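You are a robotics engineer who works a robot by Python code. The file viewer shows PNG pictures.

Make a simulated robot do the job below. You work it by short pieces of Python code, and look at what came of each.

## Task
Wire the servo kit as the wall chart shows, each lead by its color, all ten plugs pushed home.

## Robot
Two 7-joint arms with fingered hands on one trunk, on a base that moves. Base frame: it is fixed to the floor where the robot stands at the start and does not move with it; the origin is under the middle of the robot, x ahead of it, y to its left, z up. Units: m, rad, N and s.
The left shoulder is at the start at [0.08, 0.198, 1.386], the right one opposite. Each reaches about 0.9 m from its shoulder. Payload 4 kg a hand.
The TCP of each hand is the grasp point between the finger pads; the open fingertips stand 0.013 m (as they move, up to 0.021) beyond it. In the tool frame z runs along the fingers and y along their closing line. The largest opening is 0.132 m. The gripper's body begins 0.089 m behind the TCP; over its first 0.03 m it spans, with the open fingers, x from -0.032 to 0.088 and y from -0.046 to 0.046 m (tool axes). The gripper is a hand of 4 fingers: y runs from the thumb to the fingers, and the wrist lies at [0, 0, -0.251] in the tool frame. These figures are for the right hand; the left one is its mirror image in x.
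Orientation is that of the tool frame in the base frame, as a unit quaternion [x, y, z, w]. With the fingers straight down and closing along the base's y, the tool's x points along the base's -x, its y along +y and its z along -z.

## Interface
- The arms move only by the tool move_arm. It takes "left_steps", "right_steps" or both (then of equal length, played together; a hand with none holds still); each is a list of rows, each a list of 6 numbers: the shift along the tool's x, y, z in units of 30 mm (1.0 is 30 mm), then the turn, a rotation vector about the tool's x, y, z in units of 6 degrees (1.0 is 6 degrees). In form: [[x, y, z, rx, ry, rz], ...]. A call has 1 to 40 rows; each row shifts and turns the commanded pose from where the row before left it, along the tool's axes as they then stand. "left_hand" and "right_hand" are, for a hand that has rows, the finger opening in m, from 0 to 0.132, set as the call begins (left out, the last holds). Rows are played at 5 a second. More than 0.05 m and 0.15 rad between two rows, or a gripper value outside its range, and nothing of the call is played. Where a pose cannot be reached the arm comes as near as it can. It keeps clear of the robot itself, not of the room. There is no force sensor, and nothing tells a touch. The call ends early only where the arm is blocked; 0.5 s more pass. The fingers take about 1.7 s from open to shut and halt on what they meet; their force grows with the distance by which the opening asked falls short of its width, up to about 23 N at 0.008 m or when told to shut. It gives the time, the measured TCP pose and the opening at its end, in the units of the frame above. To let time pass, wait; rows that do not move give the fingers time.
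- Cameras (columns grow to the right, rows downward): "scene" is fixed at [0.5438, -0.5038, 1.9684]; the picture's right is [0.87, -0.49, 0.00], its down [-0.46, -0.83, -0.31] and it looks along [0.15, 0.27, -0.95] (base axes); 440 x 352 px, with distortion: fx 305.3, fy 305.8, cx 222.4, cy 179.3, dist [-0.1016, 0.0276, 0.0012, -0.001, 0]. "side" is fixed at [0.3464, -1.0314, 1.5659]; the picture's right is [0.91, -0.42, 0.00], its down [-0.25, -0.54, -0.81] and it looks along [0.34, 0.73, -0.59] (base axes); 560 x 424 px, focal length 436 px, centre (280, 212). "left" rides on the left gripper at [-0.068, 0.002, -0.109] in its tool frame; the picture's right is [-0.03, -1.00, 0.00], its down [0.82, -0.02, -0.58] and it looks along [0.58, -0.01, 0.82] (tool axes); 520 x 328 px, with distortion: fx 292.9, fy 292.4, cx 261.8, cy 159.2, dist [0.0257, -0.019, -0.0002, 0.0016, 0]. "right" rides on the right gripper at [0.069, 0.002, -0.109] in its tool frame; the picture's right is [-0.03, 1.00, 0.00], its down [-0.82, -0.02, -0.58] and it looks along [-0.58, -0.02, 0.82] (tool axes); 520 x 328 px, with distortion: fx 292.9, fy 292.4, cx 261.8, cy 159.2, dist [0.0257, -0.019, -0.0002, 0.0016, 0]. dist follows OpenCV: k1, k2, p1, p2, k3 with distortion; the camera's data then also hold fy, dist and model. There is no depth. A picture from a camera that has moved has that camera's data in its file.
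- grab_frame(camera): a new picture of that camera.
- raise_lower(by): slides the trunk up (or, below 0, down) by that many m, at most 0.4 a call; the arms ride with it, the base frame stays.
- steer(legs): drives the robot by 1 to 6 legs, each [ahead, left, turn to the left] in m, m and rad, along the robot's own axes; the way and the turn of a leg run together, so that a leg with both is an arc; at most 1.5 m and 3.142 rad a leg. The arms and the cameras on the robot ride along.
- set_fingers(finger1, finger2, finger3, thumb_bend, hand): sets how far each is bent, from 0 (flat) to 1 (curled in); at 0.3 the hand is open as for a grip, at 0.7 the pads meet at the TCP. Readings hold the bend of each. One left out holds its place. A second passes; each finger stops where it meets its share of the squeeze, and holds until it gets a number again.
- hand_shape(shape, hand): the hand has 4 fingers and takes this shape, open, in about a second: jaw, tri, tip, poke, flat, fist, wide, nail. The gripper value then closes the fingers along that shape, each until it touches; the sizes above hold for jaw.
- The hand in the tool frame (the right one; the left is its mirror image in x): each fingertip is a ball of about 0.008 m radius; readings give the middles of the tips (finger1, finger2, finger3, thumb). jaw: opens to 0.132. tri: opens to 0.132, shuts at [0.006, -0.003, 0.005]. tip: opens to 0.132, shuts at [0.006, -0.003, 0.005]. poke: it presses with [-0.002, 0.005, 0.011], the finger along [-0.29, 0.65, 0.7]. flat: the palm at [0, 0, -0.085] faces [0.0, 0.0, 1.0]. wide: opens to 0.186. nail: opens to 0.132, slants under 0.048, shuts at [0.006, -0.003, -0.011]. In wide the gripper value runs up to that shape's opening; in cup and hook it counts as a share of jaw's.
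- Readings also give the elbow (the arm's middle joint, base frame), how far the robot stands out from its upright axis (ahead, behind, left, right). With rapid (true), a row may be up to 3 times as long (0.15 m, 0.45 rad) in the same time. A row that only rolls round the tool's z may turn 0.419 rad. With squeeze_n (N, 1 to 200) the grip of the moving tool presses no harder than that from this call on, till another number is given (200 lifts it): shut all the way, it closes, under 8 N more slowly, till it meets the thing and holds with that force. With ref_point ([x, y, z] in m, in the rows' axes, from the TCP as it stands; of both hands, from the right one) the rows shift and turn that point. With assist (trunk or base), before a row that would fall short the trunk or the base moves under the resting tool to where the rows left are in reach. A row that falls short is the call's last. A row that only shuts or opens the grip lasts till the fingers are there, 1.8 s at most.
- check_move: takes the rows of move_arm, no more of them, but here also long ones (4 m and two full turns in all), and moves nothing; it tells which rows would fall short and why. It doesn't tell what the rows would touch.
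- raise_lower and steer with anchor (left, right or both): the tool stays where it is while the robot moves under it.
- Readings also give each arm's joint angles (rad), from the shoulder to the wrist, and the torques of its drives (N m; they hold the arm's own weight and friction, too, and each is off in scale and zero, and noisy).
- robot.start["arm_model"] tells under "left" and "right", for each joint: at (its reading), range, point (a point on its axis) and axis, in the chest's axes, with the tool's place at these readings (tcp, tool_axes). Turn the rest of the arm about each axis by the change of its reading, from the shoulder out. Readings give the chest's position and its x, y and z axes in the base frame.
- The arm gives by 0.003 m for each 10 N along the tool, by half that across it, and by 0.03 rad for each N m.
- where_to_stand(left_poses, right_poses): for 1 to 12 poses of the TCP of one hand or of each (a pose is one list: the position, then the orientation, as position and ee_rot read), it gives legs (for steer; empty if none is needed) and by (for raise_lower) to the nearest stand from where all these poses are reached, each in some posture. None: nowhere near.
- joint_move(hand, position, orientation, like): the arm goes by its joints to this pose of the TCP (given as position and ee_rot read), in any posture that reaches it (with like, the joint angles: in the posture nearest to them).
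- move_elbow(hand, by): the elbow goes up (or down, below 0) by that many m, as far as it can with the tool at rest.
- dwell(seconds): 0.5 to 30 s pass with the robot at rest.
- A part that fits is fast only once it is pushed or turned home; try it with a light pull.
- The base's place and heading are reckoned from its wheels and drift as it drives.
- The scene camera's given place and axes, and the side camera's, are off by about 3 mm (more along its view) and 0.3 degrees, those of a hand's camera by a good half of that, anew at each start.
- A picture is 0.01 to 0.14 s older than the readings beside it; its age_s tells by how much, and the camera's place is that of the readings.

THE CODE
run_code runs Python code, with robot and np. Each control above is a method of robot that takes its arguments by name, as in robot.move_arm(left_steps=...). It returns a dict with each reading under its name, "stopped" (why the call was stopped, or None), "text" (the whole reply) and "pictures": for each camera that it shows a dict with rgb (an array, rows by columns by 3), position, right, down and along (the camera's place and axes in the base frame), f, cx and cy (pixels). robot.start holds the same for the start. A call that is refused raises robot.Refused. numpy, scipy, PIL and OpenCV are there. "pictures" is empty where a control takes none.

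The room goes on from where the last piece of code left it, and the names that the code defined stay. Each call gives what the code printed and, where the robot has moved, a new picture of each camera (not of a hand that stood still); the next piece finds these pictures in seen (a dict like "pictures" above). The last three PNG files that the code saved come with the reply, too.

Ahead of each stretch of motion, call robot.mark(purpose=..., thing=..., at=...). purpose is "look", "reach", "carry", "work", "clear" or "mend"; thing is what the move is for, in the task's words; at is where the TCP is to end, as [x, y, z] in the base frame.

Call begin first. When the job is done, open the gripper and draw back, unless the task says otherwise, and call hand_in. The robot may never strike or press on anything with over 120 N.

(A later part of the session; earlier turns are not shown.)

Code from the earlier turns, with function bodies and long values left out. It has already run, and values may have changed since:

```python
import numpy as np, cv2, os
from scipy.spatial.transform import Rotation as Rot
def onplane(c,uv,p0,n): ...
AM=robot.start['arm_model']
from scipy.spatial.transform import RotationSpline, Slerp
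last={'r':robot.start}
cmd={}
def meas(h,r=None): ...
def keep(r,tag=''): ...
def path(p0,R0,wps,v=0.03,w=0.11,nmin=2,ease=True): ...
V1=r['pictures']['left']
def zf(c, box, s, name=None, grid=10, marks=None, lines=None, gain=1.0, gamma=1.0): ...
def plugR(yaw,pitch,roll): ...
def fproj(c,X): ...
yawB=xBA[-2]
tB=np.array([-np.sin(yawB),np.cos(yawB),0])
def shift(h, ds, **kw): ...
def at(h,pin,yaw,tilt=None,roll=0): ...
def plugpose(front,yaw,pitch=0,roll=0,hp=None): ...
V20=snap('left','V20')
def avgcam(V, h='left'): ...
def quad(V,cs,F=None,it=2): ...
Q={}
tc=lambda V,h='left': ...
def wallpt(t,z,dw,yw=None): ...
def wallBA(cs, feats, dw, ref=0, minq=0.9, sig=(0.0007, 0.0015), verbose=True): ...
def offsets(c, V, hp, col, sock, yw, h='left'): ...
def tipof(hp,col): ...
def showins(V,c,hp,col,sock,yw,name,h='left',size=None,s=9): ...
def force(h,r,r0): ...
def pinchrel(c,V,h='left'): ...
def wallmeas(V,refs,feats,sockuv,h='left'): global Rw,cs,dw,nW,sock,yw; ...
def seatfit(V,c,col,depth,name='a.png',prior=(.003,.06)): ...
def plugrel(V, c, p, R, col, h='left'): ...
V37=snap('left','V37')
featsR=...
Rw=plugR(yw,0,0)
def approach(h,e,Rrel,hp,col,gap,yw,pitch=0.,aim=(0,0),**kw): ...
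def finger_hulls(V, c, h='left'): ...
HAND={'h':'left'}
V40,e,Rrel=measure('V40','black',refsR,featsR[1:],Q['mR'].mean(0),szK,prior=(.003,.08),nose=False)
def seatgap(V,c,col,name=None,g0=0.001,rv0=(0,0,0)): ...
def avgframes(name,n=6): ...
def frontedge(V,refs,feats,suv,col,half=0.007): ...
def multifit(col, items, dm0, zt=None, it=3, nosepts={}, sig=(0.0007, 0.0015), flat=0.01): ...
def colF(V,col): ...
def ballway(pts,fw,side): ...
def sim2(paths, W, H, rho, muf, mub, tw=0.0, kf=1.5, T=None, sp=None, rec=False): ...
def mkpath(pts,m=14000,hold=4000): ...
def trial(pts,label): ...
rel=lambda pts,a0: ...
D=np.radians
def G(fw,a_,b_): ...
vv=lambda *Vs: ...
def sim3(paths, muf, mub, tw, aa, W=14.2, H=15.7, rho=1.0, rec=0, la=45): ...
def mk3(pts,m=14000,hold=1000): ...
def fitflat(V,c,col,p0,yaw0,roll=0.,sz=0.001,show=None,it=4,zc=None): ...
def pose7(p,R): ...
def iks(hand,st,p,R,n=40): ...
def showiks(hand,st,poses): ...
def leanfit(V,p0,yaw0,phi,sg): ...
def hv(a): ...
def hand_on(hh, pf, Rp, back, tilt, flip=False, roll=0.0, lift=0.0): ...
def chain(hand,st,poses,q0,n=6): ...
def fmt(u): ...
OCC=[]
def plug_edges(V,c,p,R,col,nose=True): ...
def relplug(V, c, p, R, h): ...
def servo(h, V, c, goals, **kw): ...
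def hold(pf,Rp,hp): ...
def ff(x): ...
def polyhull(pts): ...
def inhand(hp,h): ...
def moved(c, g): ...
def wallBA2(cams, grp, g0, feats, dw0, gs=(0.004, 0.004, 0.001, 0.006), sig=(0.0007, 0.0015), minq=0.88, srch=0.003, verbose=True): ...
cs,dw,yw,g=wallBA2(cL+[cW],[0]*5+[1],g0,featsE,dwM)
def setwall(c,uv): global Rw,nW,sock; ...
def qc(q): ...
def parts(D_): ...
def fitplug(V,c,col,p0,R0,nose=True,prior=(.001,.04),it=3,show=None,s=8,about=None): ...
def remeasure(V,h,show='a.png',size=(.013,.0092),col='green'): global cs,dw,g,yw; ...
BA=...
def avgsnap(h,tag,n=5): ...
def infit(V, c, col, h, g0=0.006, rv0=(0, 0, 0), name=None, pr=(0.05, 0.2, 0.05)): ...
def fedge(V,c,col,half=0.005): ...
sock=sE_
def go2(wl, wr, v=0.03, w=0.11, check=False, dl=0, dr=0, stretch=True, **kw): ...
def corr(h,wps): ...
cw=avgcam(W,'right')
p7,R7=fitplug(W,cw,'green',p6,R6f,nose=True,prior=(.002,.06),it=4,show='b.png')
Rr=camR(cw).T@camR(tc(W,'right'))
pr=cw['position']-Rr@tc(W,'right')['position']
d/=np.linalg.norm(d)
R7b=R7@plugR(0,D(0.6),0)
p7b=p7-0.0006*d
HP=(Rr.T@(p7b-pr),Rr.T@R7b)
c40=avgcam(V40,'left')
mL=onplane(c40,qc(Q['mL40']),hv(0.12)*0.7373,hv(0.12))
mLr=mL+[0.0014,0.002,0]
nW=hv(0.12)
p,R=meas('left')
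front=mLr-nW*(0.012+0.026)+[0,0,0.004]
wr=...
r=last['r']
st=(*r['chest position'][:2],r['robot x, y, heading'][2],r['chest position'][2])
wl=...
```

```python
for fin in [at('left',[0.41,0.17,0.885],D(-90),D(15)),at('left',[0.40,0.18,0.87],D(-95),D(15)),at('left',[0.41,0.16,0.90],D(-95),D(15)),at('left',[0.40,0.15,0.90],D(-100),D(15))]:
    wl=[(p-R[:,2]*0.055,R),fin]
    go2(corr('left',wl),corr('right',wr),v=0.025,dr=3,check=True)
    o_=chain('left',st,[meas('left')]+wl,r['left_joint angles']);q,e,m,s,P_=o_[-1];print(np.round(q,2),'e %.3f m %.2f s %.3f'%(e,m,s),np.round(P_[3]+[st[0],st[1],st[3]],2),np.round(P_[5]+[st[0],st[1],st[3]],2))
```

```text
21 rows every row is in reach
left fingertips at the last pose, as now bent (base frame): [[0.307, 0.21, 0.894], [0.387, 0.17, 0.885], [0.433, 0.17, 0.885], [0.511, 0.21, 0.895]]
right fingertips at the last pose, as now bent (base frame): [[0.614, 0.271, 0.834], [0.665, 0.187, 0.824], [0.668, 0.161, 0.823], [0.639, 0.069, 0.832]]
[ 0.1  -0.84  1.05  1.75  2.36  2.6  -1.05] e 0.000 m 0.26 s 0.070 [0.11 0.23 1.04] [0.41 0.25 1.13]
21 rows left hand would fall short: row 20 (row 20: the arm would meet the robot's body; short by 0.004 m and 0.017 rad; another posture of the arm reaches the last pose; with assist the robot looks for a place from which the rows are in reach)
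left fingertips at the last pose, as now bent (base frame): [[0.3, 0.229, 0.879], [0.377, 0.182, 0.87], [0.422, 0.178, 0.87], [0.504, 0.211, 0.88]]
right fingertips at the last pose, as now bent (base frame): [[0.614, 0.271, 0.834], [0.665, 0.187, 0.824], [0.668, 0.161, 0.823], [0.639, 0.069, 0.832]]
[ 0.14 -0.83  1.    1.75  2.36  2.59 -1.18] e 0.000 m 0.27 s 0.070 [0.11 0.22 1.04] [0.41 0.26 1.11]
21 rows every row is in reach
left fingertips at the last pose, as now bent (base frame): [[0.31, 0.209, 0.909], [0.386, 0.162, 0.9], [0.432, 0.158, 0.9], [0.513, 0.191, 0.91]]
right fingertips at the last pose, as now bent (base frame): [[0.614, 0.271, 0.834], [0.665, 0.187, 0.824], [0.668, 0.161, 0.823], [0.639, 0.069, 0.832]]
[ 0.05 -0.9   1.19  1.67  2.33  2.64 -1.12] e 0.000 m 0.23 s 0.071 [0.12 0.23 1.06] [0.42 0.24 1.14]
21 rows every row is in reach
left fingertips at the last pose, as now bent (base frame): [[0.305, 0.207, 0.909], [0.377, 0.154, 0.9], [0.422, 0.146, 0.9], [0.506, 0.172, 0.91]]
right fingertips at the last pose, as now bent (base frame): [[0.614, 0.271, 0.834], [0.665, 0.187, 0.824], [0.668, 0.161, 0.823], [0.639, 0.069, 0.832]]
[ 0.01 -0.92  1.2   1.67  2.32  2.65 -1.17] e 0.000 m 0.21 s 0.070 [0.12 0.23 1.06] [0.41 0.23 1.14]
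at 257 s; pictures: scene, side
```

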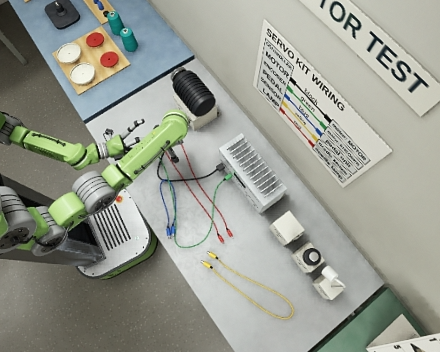

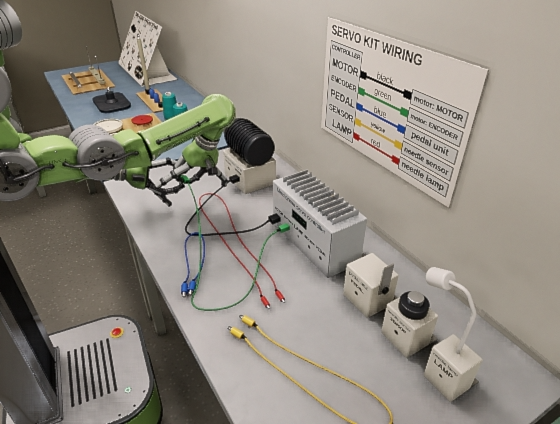

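```python
def handpts(h,fy=0.015):
    s=1 if h=='right' else -1;out=[]
    def seg(a,b,r_,n=4):
        for t in np.linspace(0,1,n): out.append(np.r_[np.array(a)*(1-t)+np.array(b)*t,r_])
    for sy in(1,-1):
        pts=[(.018*s,.03*sy,-.105),(.018*s,.075*sy,-.078),(.018*s,.098*sy,-.042),(.018*s,.102*sy,-.014)]
        for a,b in zip(pts,pts[1:]): seg(a,b,.011)
        pts=[(-.018*s,.03*sy,-.10),(-.018*s,(fy+.028)*sy,-.05),(-.018*s,(fy+.017)*sy,-.014),(-.018*s,fy*sy,.005)]
        for a,b in zip(pts,pts[1:]): seg(a,b,.0105)
    seg((0,0,-.125),(0,0,-.25),.047,5);seg((.04*s,0,-.13),(.072*s,0,-.112),.02,3)
    return np.array(out)
def clear2(pl,pr_,fl=.023,fr=.015):
    A=handpts('left',fl);Bq=handpts('right',fr);o_=[]
    for (p1_,R1_),(p2_,R2_) in zip(pl,pr_):
        a=p1_+A[:,:3]@R1_.T;b=p2_+Bq[:,:3]@R2_.T;o_.append((np.linalg.norm(a[:,None]-b[None],axis=2)-A[:,3,None]-Bq[None,:,3]).min())
    return np.round(1e3*np.array(o_)).astype(int)
wr=[hold(p7b+R7b@[-.003,-.025,0.006],R7b,HP),plugpose([0.625,0.095,0.895],D(65),0,D(6)),plugpose([0.662,0.16,0.853],D(22),0,0),plugpose(front,0.12)]
for fin in [at('left',[0.41,0.17,0.885],D(-90),D(15)),at('left',[0.41,0.17,0.885],D(-70),D(15))]:
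    wl=[(p-R[:,2]*0.055,R),fin]
    pr_=[meas('right')]*3+path(*meas('right'),wr,0.025,0.11);pl=path(*meas('left'),wl,0.025,0.11,nmin=len(pr_))
    print(clear2(pl,pr_))
    go2(corr('left',wl),corr('right',wr),v=0.025,dr=3,check=True)
```

```text
[ 5  3 10 27 47 46 36 29 26 29 37 39 29 22 20 22 28 38 41 37 36]
21 rows every row is in reach
left fingertips at the last pose, as now bent (base frame): [[0.307, 0.21, 0.894], [0.387, 0.17, 0.885], [0.433, 0.17, 0.885], [0.511, 0.21, 0.895]]
right fingertips at the last pose, as now bent (base frame): [[0.614, 0.271, 0.834], [0.665, 0.187, 0.824], [0.668, 0.161, 0.824], [0.64, 0.069, 0.832]]
[ 5  3 10 27 48 47 38 31 28 31 39 48 45 40 39 41 46 54 68 74 73]
21 rows every row is in reach
left fingertips at the last pose, as now bent (base frame): [[0.299, 0.172, 0.894], [0.388, 0.162, 0.885], [0.431, 0.178, 0.885], [0.491, 0.243, 0.895]]
right fingertips at the last pose, as now bent (base frame): [[0.614, 0.271, 0.834], [0.665, 0.187, 0.824], [0.668, 0.161, 0.824], [0.64, 0.069, 0.832]]
at 257 s; pictures: scene, side
```

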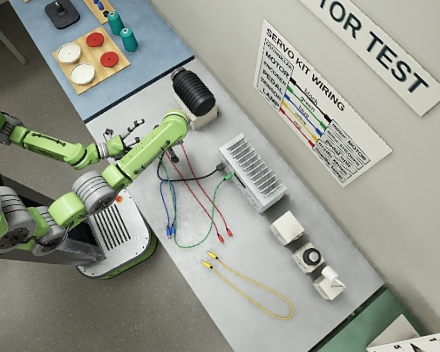

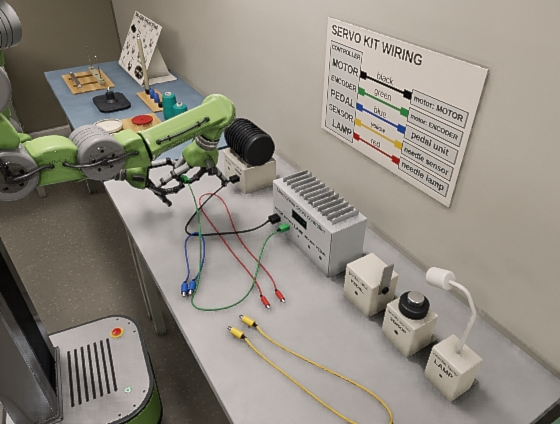

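```python
wl=[(p-R[:,2]*0.055+R7b[:,0]*0.012,R),fin]
robot.mark(purpose='carry',thing='green plug to motor ENCODER socket',at=[float(x) for x in wr[-1][0]])
r=go2(corr('left',wl),corr('right',wr),v=0.025,dr=3)
print(r['right_fingertips'][1:3])
OCC.clear();HAND['h']='right';W20=W=avgsnap('right','W20',5);cw=avgcam(W,'right');t_=tc(W,'right')
hp2=fitplug(W,t_,'green',HP[0],HP[1],nose=True,prior=(.001,.06),it=4,show='b.png');inhand(HP,'right');inhand(hp2,'right')
zf(W,(130,120,400,328),3,'a.png',gamma=.8,marks=fproj(cw,[mLr]))
```

```text
left t 262.7 stop None p [0.404  0.1893 0.8876] err mm [1.2 1.1 1.3] rot err [-0.002  -0.0074 -0.0004] open 0.189 q [0.098, -0.88, 0.944, 1.939, 2.449, 2.48, -0.611] chest z 1.3067
right t 262.7 stop None p [0.6473 0.1712 0.8249] err mm [-0.3 -0.  -0.8] rot err [-0.0059 -0.0033  0.0003] open 0.1886 q [-0.667, 0.379, 0.548, 0.726, 2.494, 1.71, 1.595] chest z 1.3067
[[-0.0181, 0.0136, 0.0062], [-0.0185, -0.0129, 0.0055]]
plug fit: pts 83 40 rms px 0.34 bias -0.08 change mm [-0.14 -0.15  0.09] deg [-0.   0.2  0.9]
zf b.png u=307.5-X/8 v=236.5-Y/8
pinch in plug [-19.4  -0.1  -1.4] plug ypr in hand [-0.7 14.8 -1. ]
pinch in plug [-19.5   0.1  -1.3] plug ypr in hand [ 0.2 15.  -0.8]
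zf a.png u=399.5-X/3 v=327.5-Y/3
at 263 s; pictures: scene, right, left, side, b.png, a.png
```

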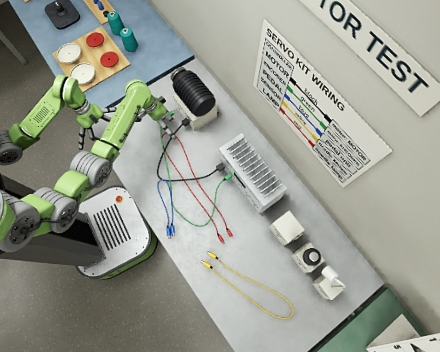

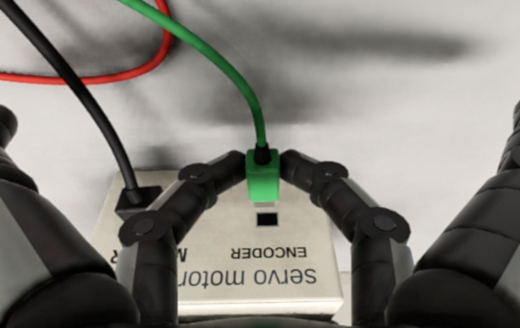

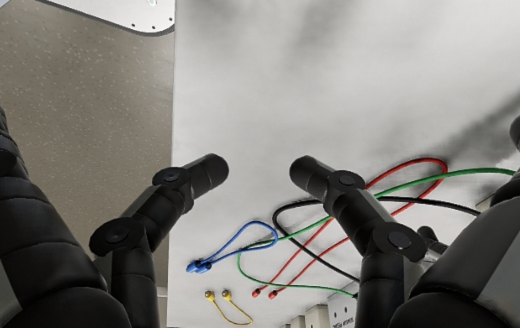

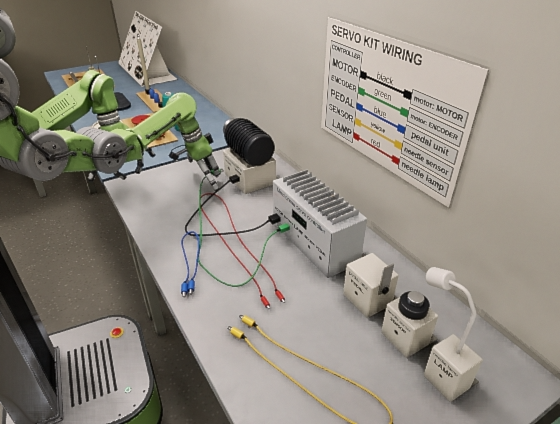

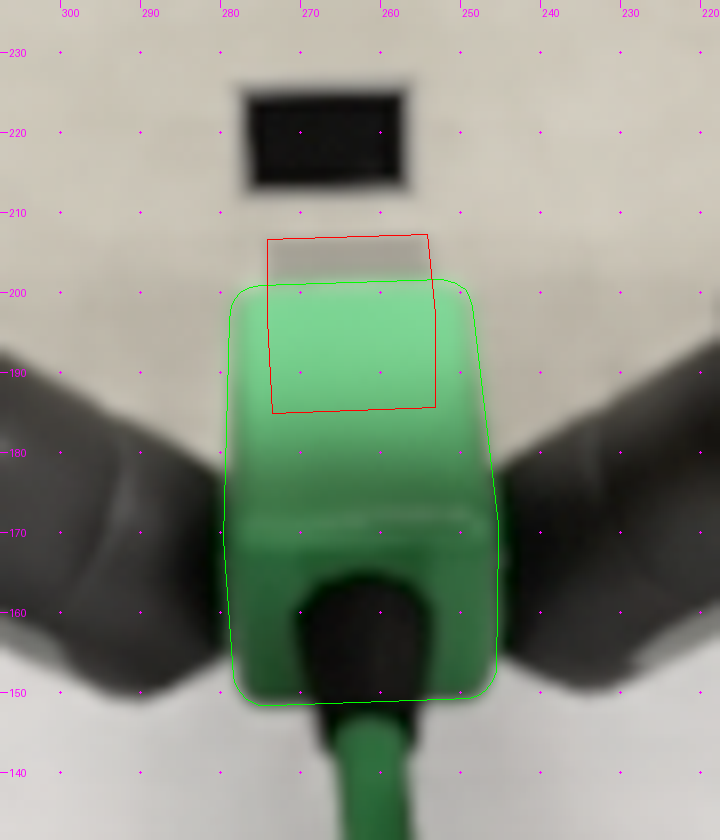

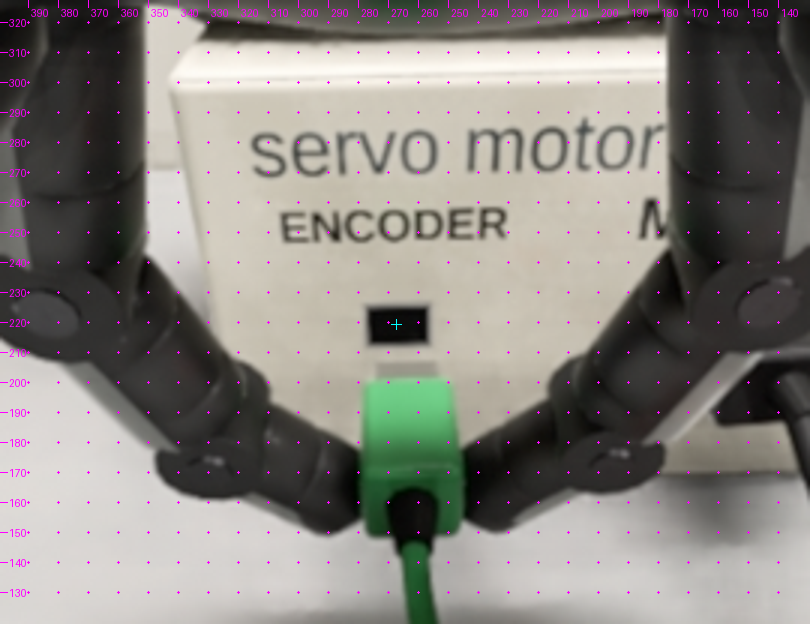

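```python
BAc=dict(BA);gC=g.copy()
def tz(c_,uv):
    X=onplane(c_,uv,hv(yawB)*0.7373,hv(yawB));return X@tB,X[2]
cwm=moved(cw,g[0])
Q['W20']=quad(W,[(277,224.7),(257,225.2),(257.3,213.4),(276.5,213)]);suv=qc(Q['W20']);print(Q['W20'],suv)
camsL=[avgcam(v,'left') for v in (V37,V1,V20,V40)]
fe=[(4,*tz(cwm,uv),hw,hh) for uv,hw,hh in [(suv,.009,.0065),((301,252),.004,.005),((290,252),.004,.005),((279,252),.004,.005),((268,252),.004,.005),((257,252),.004,.005),((246,252.5),.004,.005),((236,253),.004,.005),((308,276),.005,.0065),((293,276),.005,.0065),((275,277),.005,.0065),((260,277),.005,.0065),((236,278),.006,.0065),((215,279),.005,.0065),((200,280),.005,.0065)]]
fe+=[(0,)+tuple(a) for a in featsR]
BA=dict(cams=camsL+[cw],grp=[0,0,0,0,1],gi=1,feats=fe,dw=0.7373,si=4,suv=suv)
cs,dw,yw,g=wallBA2(BA['cams'],BA['grp'],g,BA['feats'],BA['dw']);setwall(cs[4],suv);print(sock,onplane(cs[3],qc(Q['mL40']),nW*dw,nW))
Xq=np.array([onplane(cs[4],u_,nW*dw,nW) for u_ in Q['W20']]);print(np.round(1e3*(Xq-sock)@Rw,2))
hpm=(0.5*(HP[0]+hp2[0]),Slerp([0,1],Rot.from_matrix([HP[1],hp2[1]]))(0.5).as_matrix());HP=hpm
e,Rrel=offsets(cs[4],W,HP,'green',sock,yw,'right');showins(W,cs[4],HP,'green',sock,yw,'a.png','right',size=(.013,.0092))
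```

```text
[[277.4015 225.2146]
 [256.641  225.5153]
 [256.5529 212.7506]
 [276.7282 212.3018]] [266.7649 218.8557]
wall [0.7371 0.1204] seen [15, 13, 19, 13, 12] cost 6/192 offset mm [[-0.9, -2.1, 0.2, 1.1]] last cam [ 0.  -0.   0.2]
[0.7208 0.1796 0.8232] [0.7207 0.1798 0.8231]
[[-0.    6.5   4.57]
 [-0.   -6.44  4.46]
 [-0.   -6.45 -4.54]
 [-0.    6.53 -4.53]]
tip from socket (in, left, up) mm [-24.17  -1.69   2.9 ] yaw,pitch(down),roll deg [ 0.2  0.1 -0.3]
zf None u=302.5-X/9 v=246.5-Y/9
zf None u=302.5-X/9 v=246.5-Y/9
at 263 s; pictures: a.png
```

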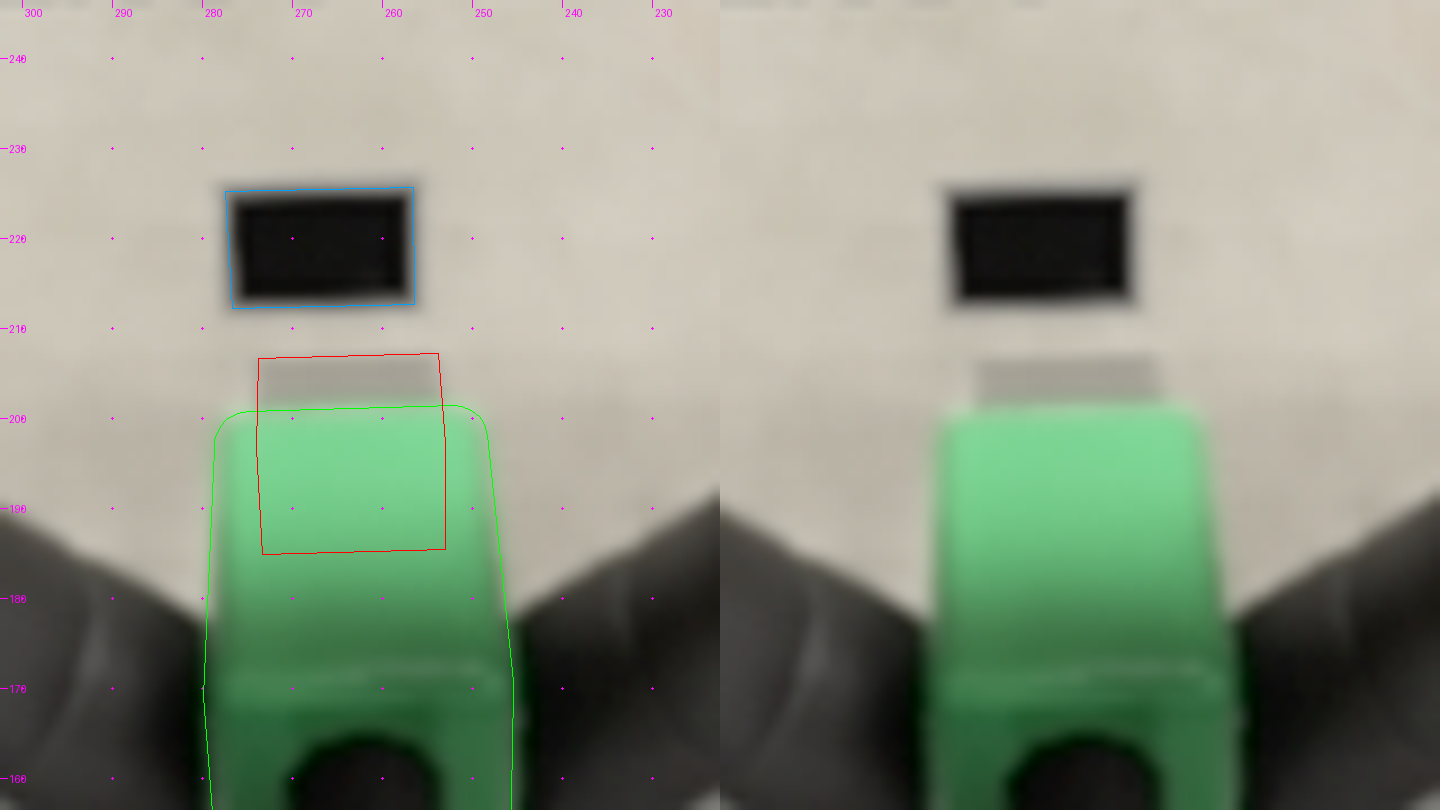

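```python
robot.mark(purpose='carry',thing='green plug to motor ENCODER socket',at=[float(x) for x in cmd['right'][0]+nW*0.02])
r=approach('right',e,Rrel,HP,'green',0.0045,yw,aim=(0,0.0006),v=0.008)
W21=W=avgsnap('right','W21',5);e,Rrel=remeasure(W,'right')
hp2=fitplug(W,tc(W,'right'),'green',HP[0],HP[1],nose=False,prior=(.001,.06),it=3);inhand(hp2,'right')
```

```text
right t 264.2 stop None p [0.6664 0.176  0.8219] err mm [-0.5  0.6 -1.4] rot err [0.0013 0.0023 0.0006] open 0.1886 q [-0.646, 0.482, 0.469, 0.658, 2.536, 1.646, 1.609] chest z 1.3067
wall [0.7371 0.1202] seen [15, 13, 20, 13, 18, 16] cost 6/232 offset mm [[-0.6, -2.3, 0.3, 1.3]] last cam [ 0.2 -0.3 -0.1]
tip from socket (in, left, up) mm [-5.04  0.19  0.18] yaw,pitch(down),roll deg [0.1 0.2 0.4]
zf None u=302.5-X/9 v=246.5-Y/9
zf None u=302.5-X/9 v=246.5-Y/9
plug fit: pts 83 0 rms px 0.25 bias -0.42 change mm [-0.01 -0.07  0.18] deg [-0.  -2.9  0.4]
pinch in plug [-19.6   0.1  -1. ] plug ypr in hand [ 0.1 12.  -0.8]
at 264 s; pictures: scene, right, side, a.png
```

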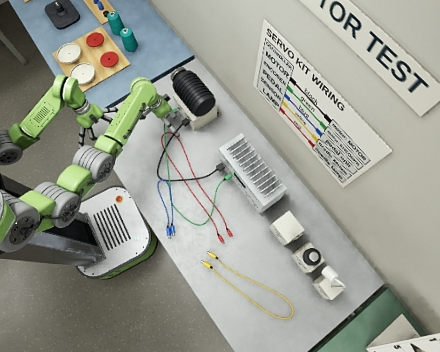

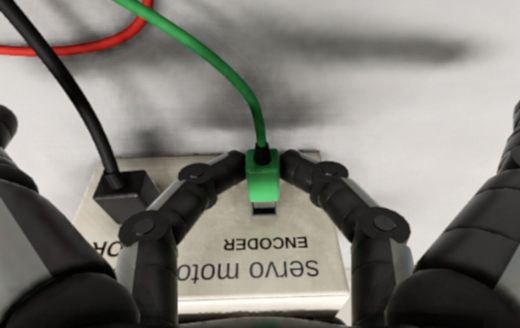

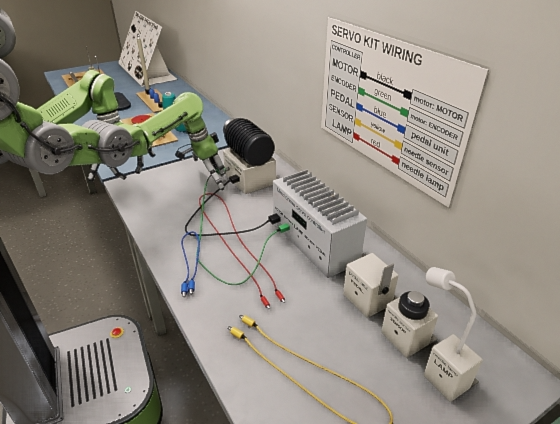

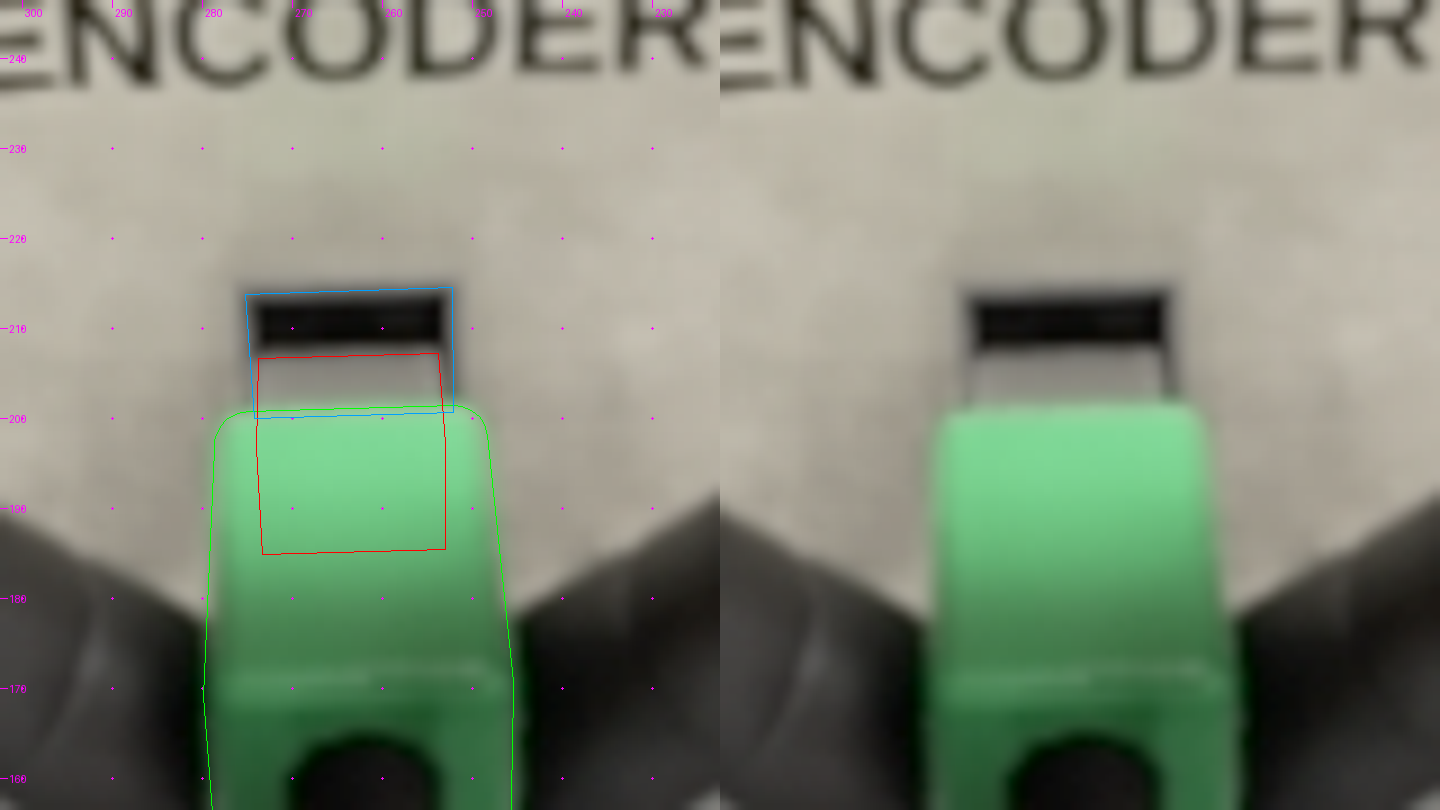

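```python
robot.mark(purpose='work',thing='green plug into motor ENCODER socket',at=[float(x) for x in cmd['right'][0]+nW*0.017])
r0=last['r'];up=np.array([0,0,1.])
r=shift('right',[nW*0.0115+up*0.0004-Rw[:,1]*0.0001],v=0.003);print('F',force('right',r,r0))
W22=W=avgsnap('right','W22',4);e,Rrel=remeasure(W,'right')
x_,hp_,o_=infit(W,cs[-1],'green','right',g0=0.006)
```

```text
right t 265.6 stop None p [0.6757 0.1775 0.8211] err mm [-2.7  0.8 -2.6] rot err [-0.0011  0.0041  0.0024] open 0.1886 q [-0.639, 0.548, 0.421, 0.613, 2.553, 1.613, 1.618] chest z 1.3054
pinch [0.6942 0.1798 0.8208]
F [ 5.6  0.8 -0.5]
wall [0.7371 0.1202] seen [15, 13, 21, 13, 18, 15] cost 6/232 offset mm [[-1.1, -2.5, 0.4, 0.8]] last cam [-0.1 -0.4 -0.1]
tip from socket (in, left, up) mm [ 4.03  0.91 -0.1 ] yaw,pitch(down),roll deg [0.1 0.3 0.4]
zf None u=302.5-X/9 v=246.5-Y/9
zf None u=302.5-X/9 v=246.5-Y/9
gap mm 3.49 side 0.34 up 0.02 bias 0.29 roll,pitch,yaw [  0.1 -13.7  -0.7] pts 89 rms 0.24
pinch in plug [-23.5   0.2   5.3] plug ypr in hand [-0.8  0.8 -1.3]
pinch from socket (in,left,up) mm [-27.4   0.9  -1.2] tilt 14.5 roll 1.2 yaw 0.4
at 266 s; pictures: scene, right, side, a.png
```

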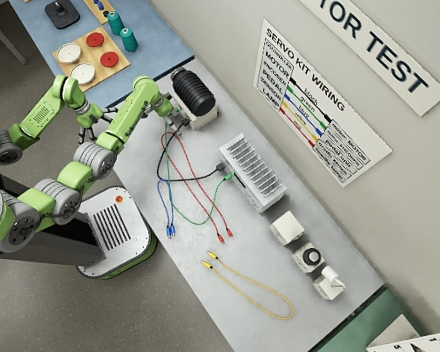

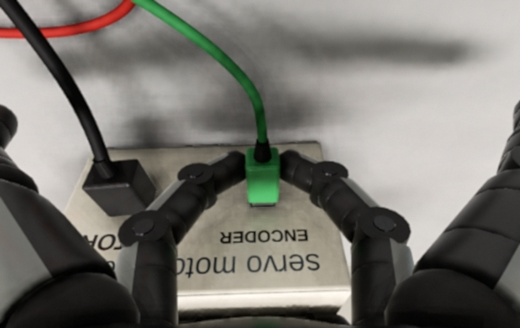

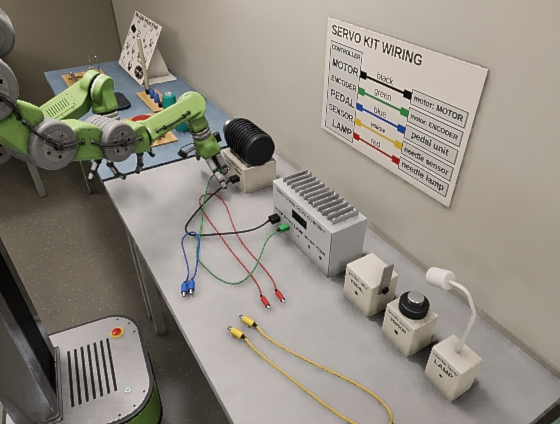

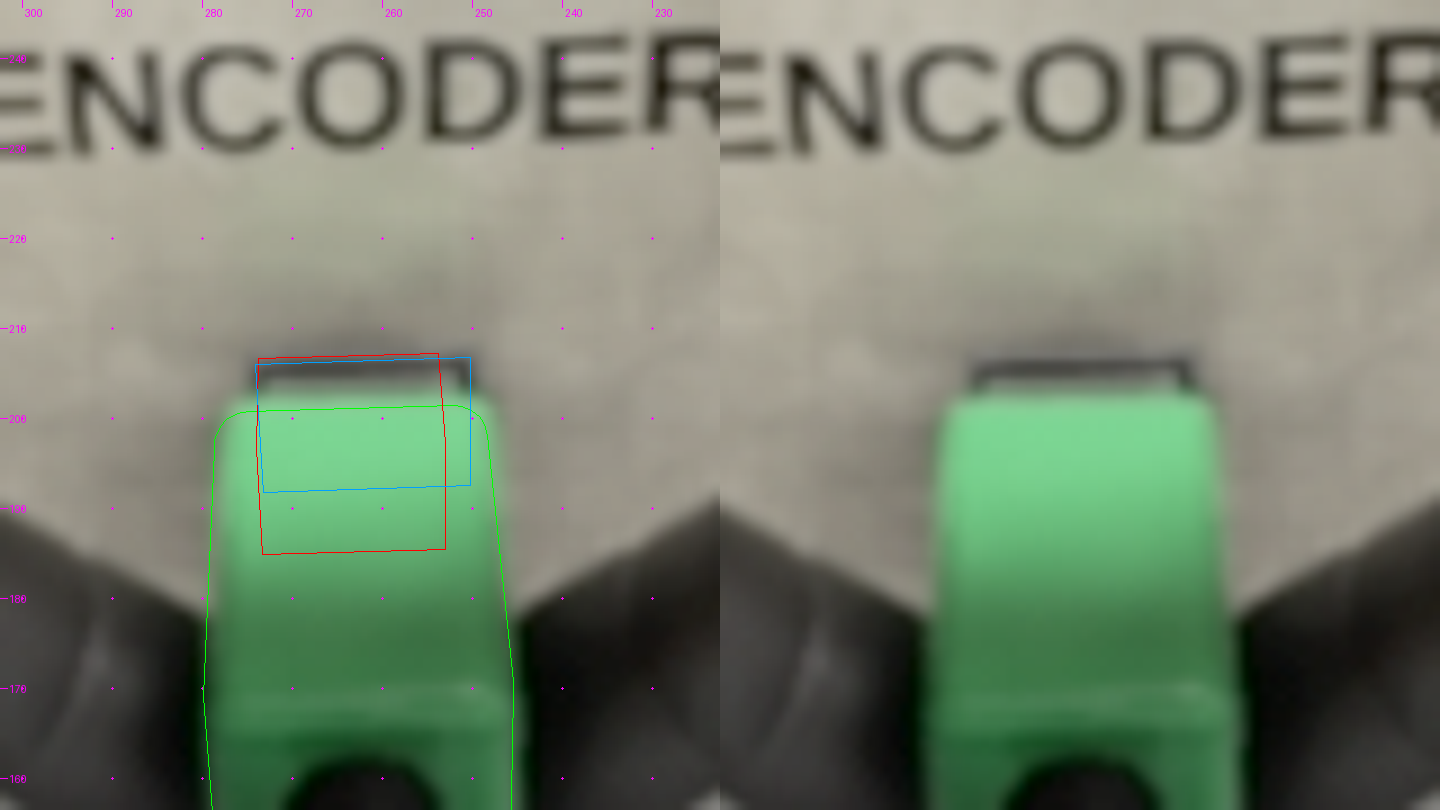

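```python
x_,hp_,o_=infit(W,cs[-1],'green','right',g0=0.005,rv0=(0,-D(4.4),0),pr=(.05,.01,.05))
r=shift('right',[up*0.0022-Rw[:,1]*0.0004,up*0.0026+nW*0.0035-Rw[:,1]*0.0004],v=0.002);print('F',force('right',r,r0))
W23=W=avgsnap('right','W23',4);e,Rrel=remeasure(W,'right')
x_,hp_,o_=infit(W,cs[-1],'green','right',g0=0.003,pr=(.05,.02,.05));fedge(W,cs[-1],'green')
```

```text
gap mm 5.56 side 0.29 up 0.08 bias 0.31 roll,pitch,yaw [-0.1 -5.6 -0.8] pts 86 rms 0.45
pinch in plug [-21.9   0.2   1.4] plug ypr in hand [-1.1  8.9 -1.5]
pinch from socket (in,left,up) mm [-27.4   0.9  -1.2] tilt 14.5 roll 1.2 yaw 0.4
right t 266.7 stop None p [0.6762 0.1754 0.822 ] err mm [-5.7 -1.3 -4.3] rot err [-0.0012  0.0061  0.0024] open 0.1886 q [-0.634, 0.56, 0.415, 0.604, 2.555, 1.614, 1.613] chest z 1.3054
pinch [0.6947 0.1777 0.8217]
F [ 7.8 -0.7  2.8]
wall [0.737  0.1205] seen [15, 13, 21, 13, 18, 16] cost 7/234 offset mm [[-0.2, -2.0, 0.7, 2.0]] last cam [0.2 0.1 0.4]
tip from socket (in, left, up) mm [6.13 0.18 1.14] yaw,pitch(down),roll deg [0.2 0.6 0.4]
zf None u=302.5-X/9 v=246.5-Y/9
zf None u=302.5-X/9 v=246.5-Y/9
gap mm 3.52 side 0.10 up 0.03 bias 0.19 roll,pitch,yaw [ 0.7 -3.9  0.5] pts 85 rms 0.25
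pinch in plug [-21.7   0.2   1.8] plug ypr in hand [ 0.1 10.4 -0.5]
pinch from socket (in,left,up) mm [-25.3   0.1   0.1] tilt 14.3 roll 1.2 yaw 0.4
green front edge gap mm 3.57
at 267 s; pictures: scene, side, a.png
```

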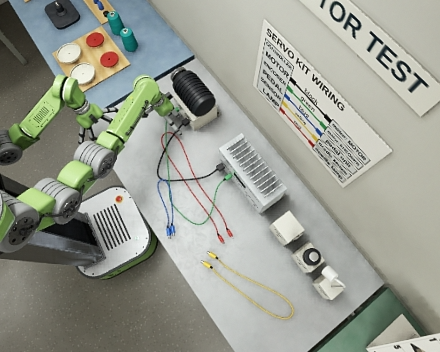

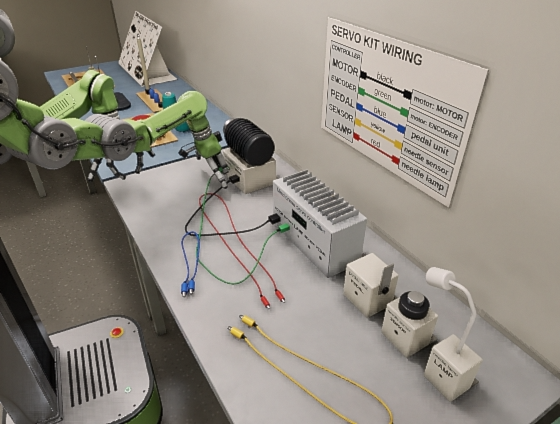

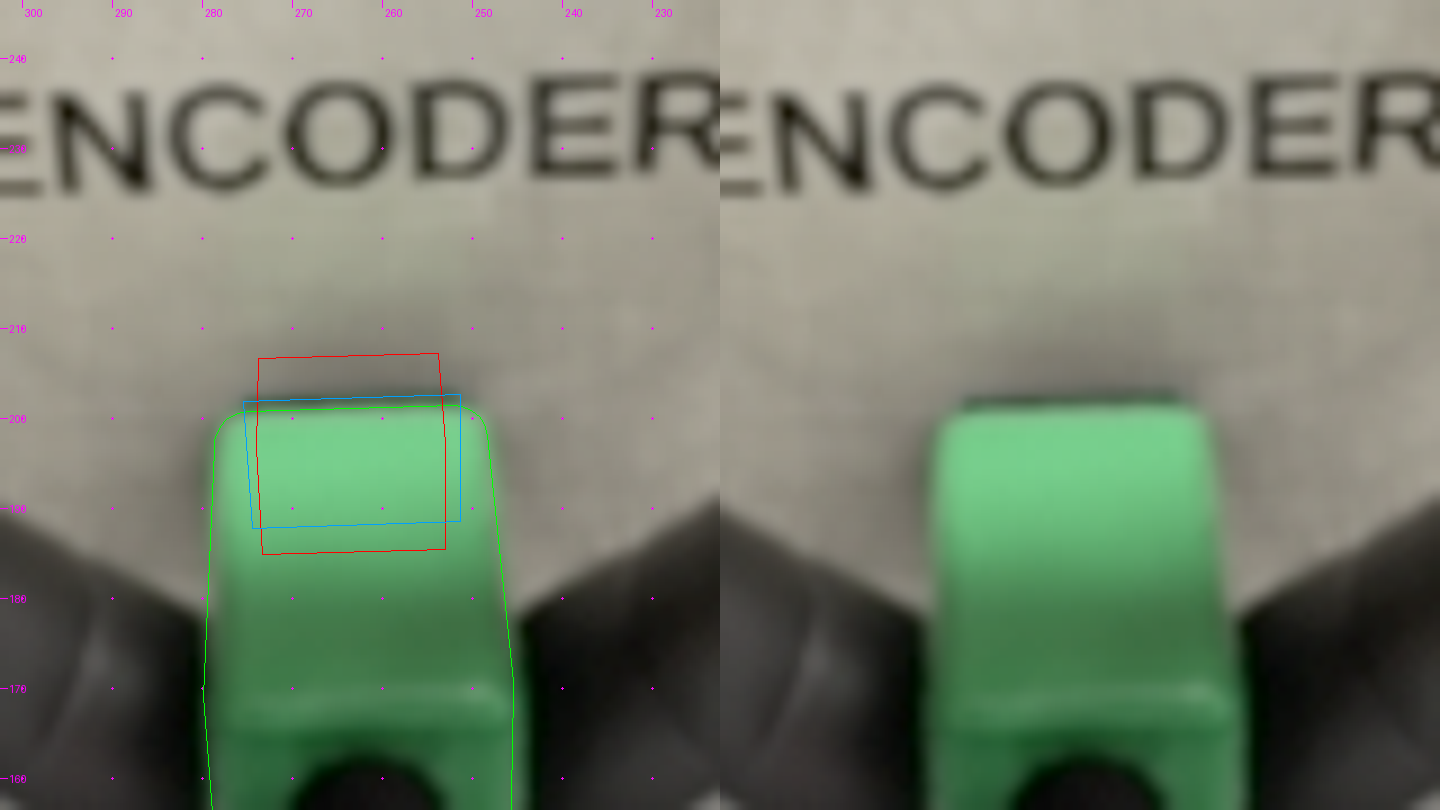

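```python
r=shift('right',[up*0.0004+nW*0.004],v=0.0015);print('F',force('right',r,r0))
W24=W=avgsnap('right','W24',4);e,Rrel=remeasure(W,'right')
x_,hp_,o_=infit(W,cs[-1],'green','right',g0=0.002,pr=(.05,.02,.05));fedge(W,cs[-1],'green')
```

```text
right t 267.8 stop None p [0.6817 0.1777 0.8241] err mm [-4.2  0.5 -2.6] rot err [-0.0012  0.0061  0.0024] open 0.1886 q [-0.63, 0.583, 0.4, 0.59, 2.562, 1.602, 1.614] chest z 1.3054
pinch [0.7002 0.18   0.8238]
F [ 8.7 -0.3  1.9]
wall [0.737  0.1205] seen [15, 13, 19, 13, 18, 16] cost 7/230 offset mm [[-0.4, -2.6, 0.2, 1.5]] last cam [ 0.2 -0.5 -0.6]
tip from socket (in, left, up) mm [9.82 0.12 1.68] yaw,pitch(down),roll deg [0.2 0.6 0.4]
zf None u=302.5-X/9 v=246.5-Y/9
zf None u=302.5-X/9 v=246.5-Y/9
gap mm 2.63 side 0.12 up 0.03 bias 0.16 roll,pitch,yaw [ 1.  -3.9  1. ] pts 83 rms 0.22
pinch in plug [-18.9   0.3   2.1] plug ypr in hand [ 0.6 10.4 -0.1]
pinch from socket (in,left,up) mm [-21.6   0.1   0.7] tilt 14.3 roll 1.2 yaw 0.4
green front edge gap mm 2.92
at 268 s; pictures: scene, right, side, a.png
```

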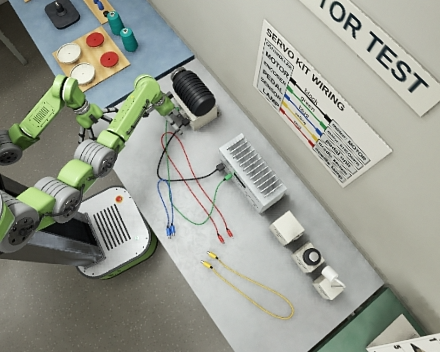

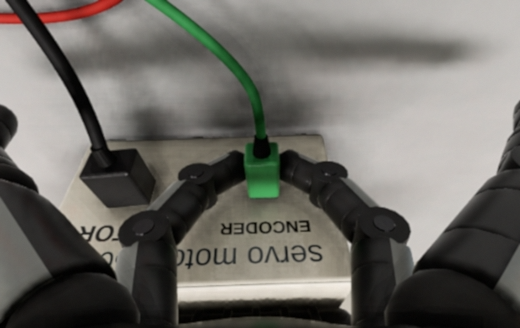

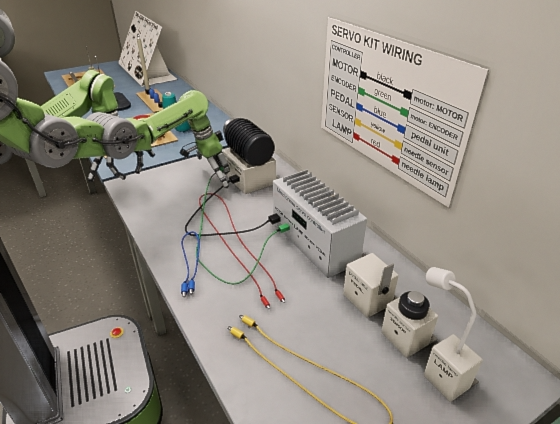

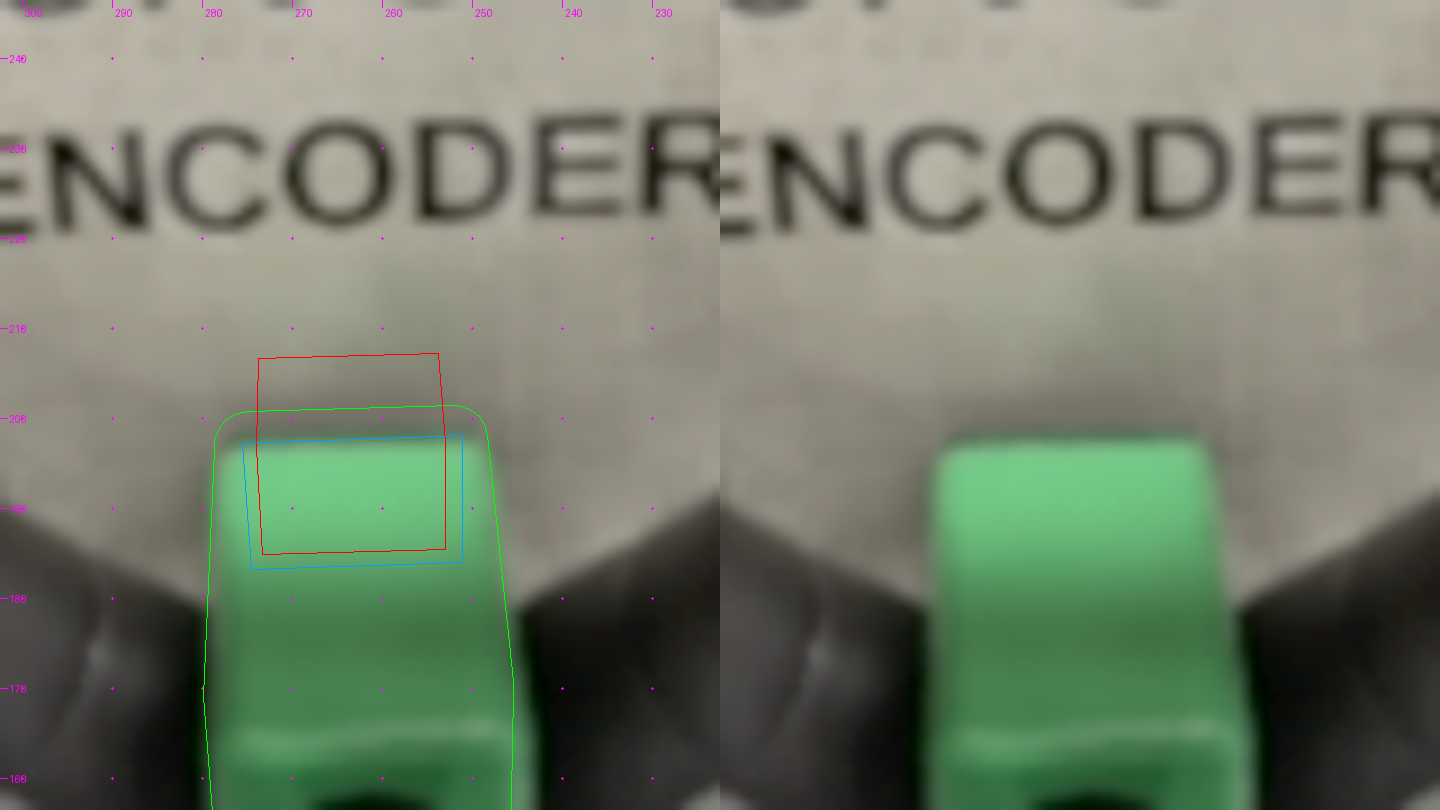

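```python
robot.mark(purpose='work',thing='green plug: shift the pinch to its rear to push it home',at=[float(x) for x in cmd['right'][0]-nW*0.023])
r=shift('right',[-nW*0.0042-up*0.0015],v=0.003);print('F',force('right',r,r0))
r=keep(robot.set_fingers(hand='right',finger2=0.64,finger3=0.64));print(r['right_fingertips'][1:3])
r=shift('right',[-nW*0.0195-up*0.0036],v=0.008)
W25=W=avgsnap('right','W25',4);e,Rrel=remeasure(W,'right',show=None)
o_=pinchrel(cs[-1],W,'right');fedge(W,cs[-1],'green')
u=fproj(cs[-1],sock)[0].astype(int);zf(W,(u[0]-55,u[1]-75,u[0]+55,u[1]+30),7,'a.png',gamma=.7)
```

```text
right t 268.4 stop None p [0.6813 0.1778 0.8236] err mm [-0.4  1.1 -1.6] rot err [-0.0012  0.0061  0.0024] open 0.1886 q [-0.632, 0.571, 0.407, 0.599, 2.559, 1.604, 1.614] chest z 1.3054
pinch [0.6998 0.1801 0.8233]
F [3.3 0.2 1.6]
[[-0.0186, 0.019, 0.0056], [-0.0186, -0.0192, 0.0057]]
right t 270.6 stop None p [0.6622 0.1745 0.8217] err mm [-0.1  0.1  0.1] rot err [0.0011 0.0003 0.0025] open 0.1886 q [-0.651, 0.461, 0.478, 0.679, 2.532, 1.653, 1.609] chest z 1.3072
pinch [0.6807 0.1769 0.8215]
wall [0.7371 0.1205] seen [15, 13, 21, 13, 18, 16] cost 6/234 offset mm [[-0.6, -2.3, 0.2, 1.9]] last cam [-0.1 -0.1 -0.3]
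tip from socket (in, left, up) mm [-9.22  0.24 -1.23] yaw,pitch(down),roll deg [0.2 0.2 0.4]
pinch from socket (in,left,up) mm [-40.7   0.2  -2.5] tilt 14.7 roll 1.3 yaw 0.5
green front edge gap mm 2.99
zf a.png u=317.5-X/7 v=241.5-Y/7
at 271 s; pictures: scene, right, side, a.png
```

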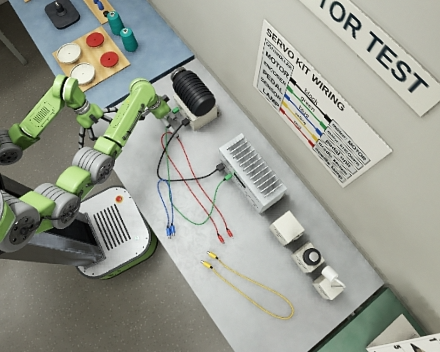

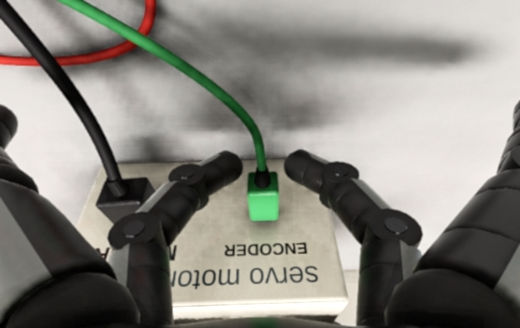

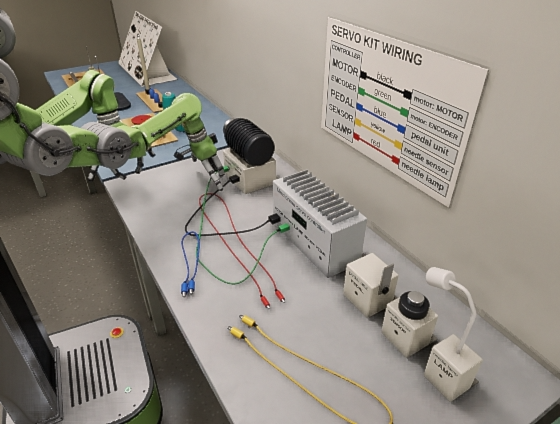

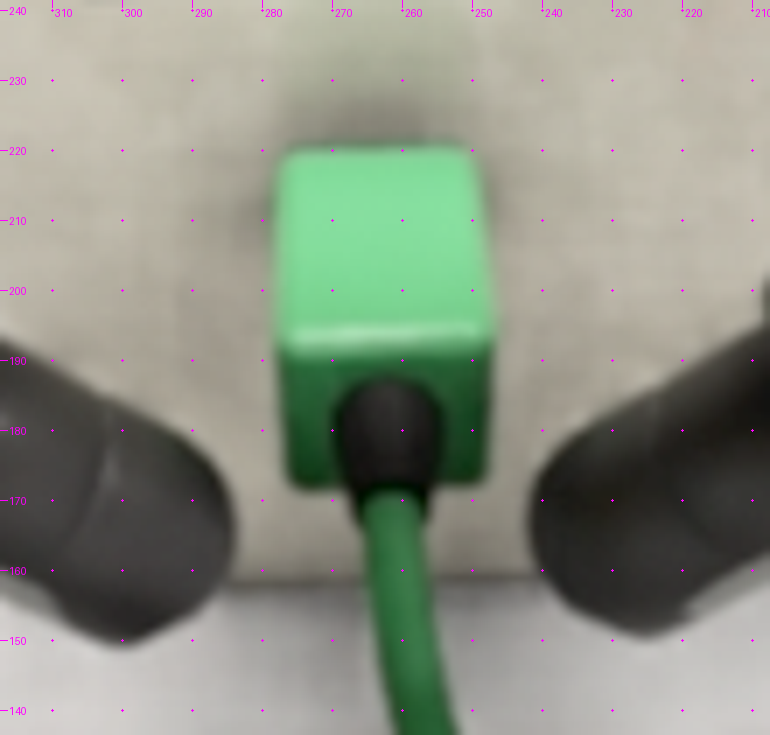

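```python
r=keep(robot.set_fingers(hand='right',finger2=0.715,finger3=0.715));print(r['right_fingertips'][1:3])
if r['right_fingertips'][1][1]-r['right_fingertips'][2][1]>0.0205: r=keep(robot.dwell(seconds=0.6));print(r['right_fingertips'][1:3])
r0=r
robot.mark(purpose='work',thing='green plug: press home in motor ENCODER socket',at=[float(x) for x in cmd['right'][0]+nW*0.011])
r=shift('right',[nW*0.0115+up*0.0016],v=0.002);print('F',force('right',r,r0),r['right_fingertips'][1:3])
W26=W=avgsnap('right','W26',4);e,Rrel=remeasure(W,'right',show=None)
o_=pinchrel(cs[-1],W,'right');fedge(W,cs[-1],'green')
u=fproj(cs[-1],sock)[0].astype(int);zf(W,(u[0]-55,u[1]-75,u[0]+55,u[1]+30),7,'a.png',gamma=.7)
```

```text
[[-0.0177, 0.0081, 0.0052], [-0.0176, -0.0083, 0.0049]]
right t 273.7 stop None p [0.6668 0.1753 0.8196] err mm [-6.9 -0.4 -3.6] rot err [-0.0016  0.0121  0.0025] open 0.1886 q [-0.642, 0.515, 0.44, 0.637, 2.546, 1.635, 1.611] chest z 1.3056
pinch [0.6853 0.1776 0.8191]
F [13.2  0.1  2.1] [[-0.0182, 0.0083, 0.0037], [-0.0182, -0.0076, 0.0038]]
wall [0.7371 0.1204] seen [15, 13, 21, 13, 18, 15] cost 6/232 offset mm [[-0.6, -2.2, 0.2, 1.7]] last cam [ 0.  -0.1 -0.2]
tip from socket (in, left, up) mm [-4.88  0.28 -2.96] yaw,pitch(down),roll deg [0.2 0.8 0.4]
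pinch from socket (in,left,up) mm [-36.3   0.2  -3.9] tilt 14.1 roll 1.2 yaw 0.4
green front edge gap mm -0.55
zf a.png u=317.5-X/7 v=240.5-Y/7
at 274 s; pictures: scene, right, side, a.png
```

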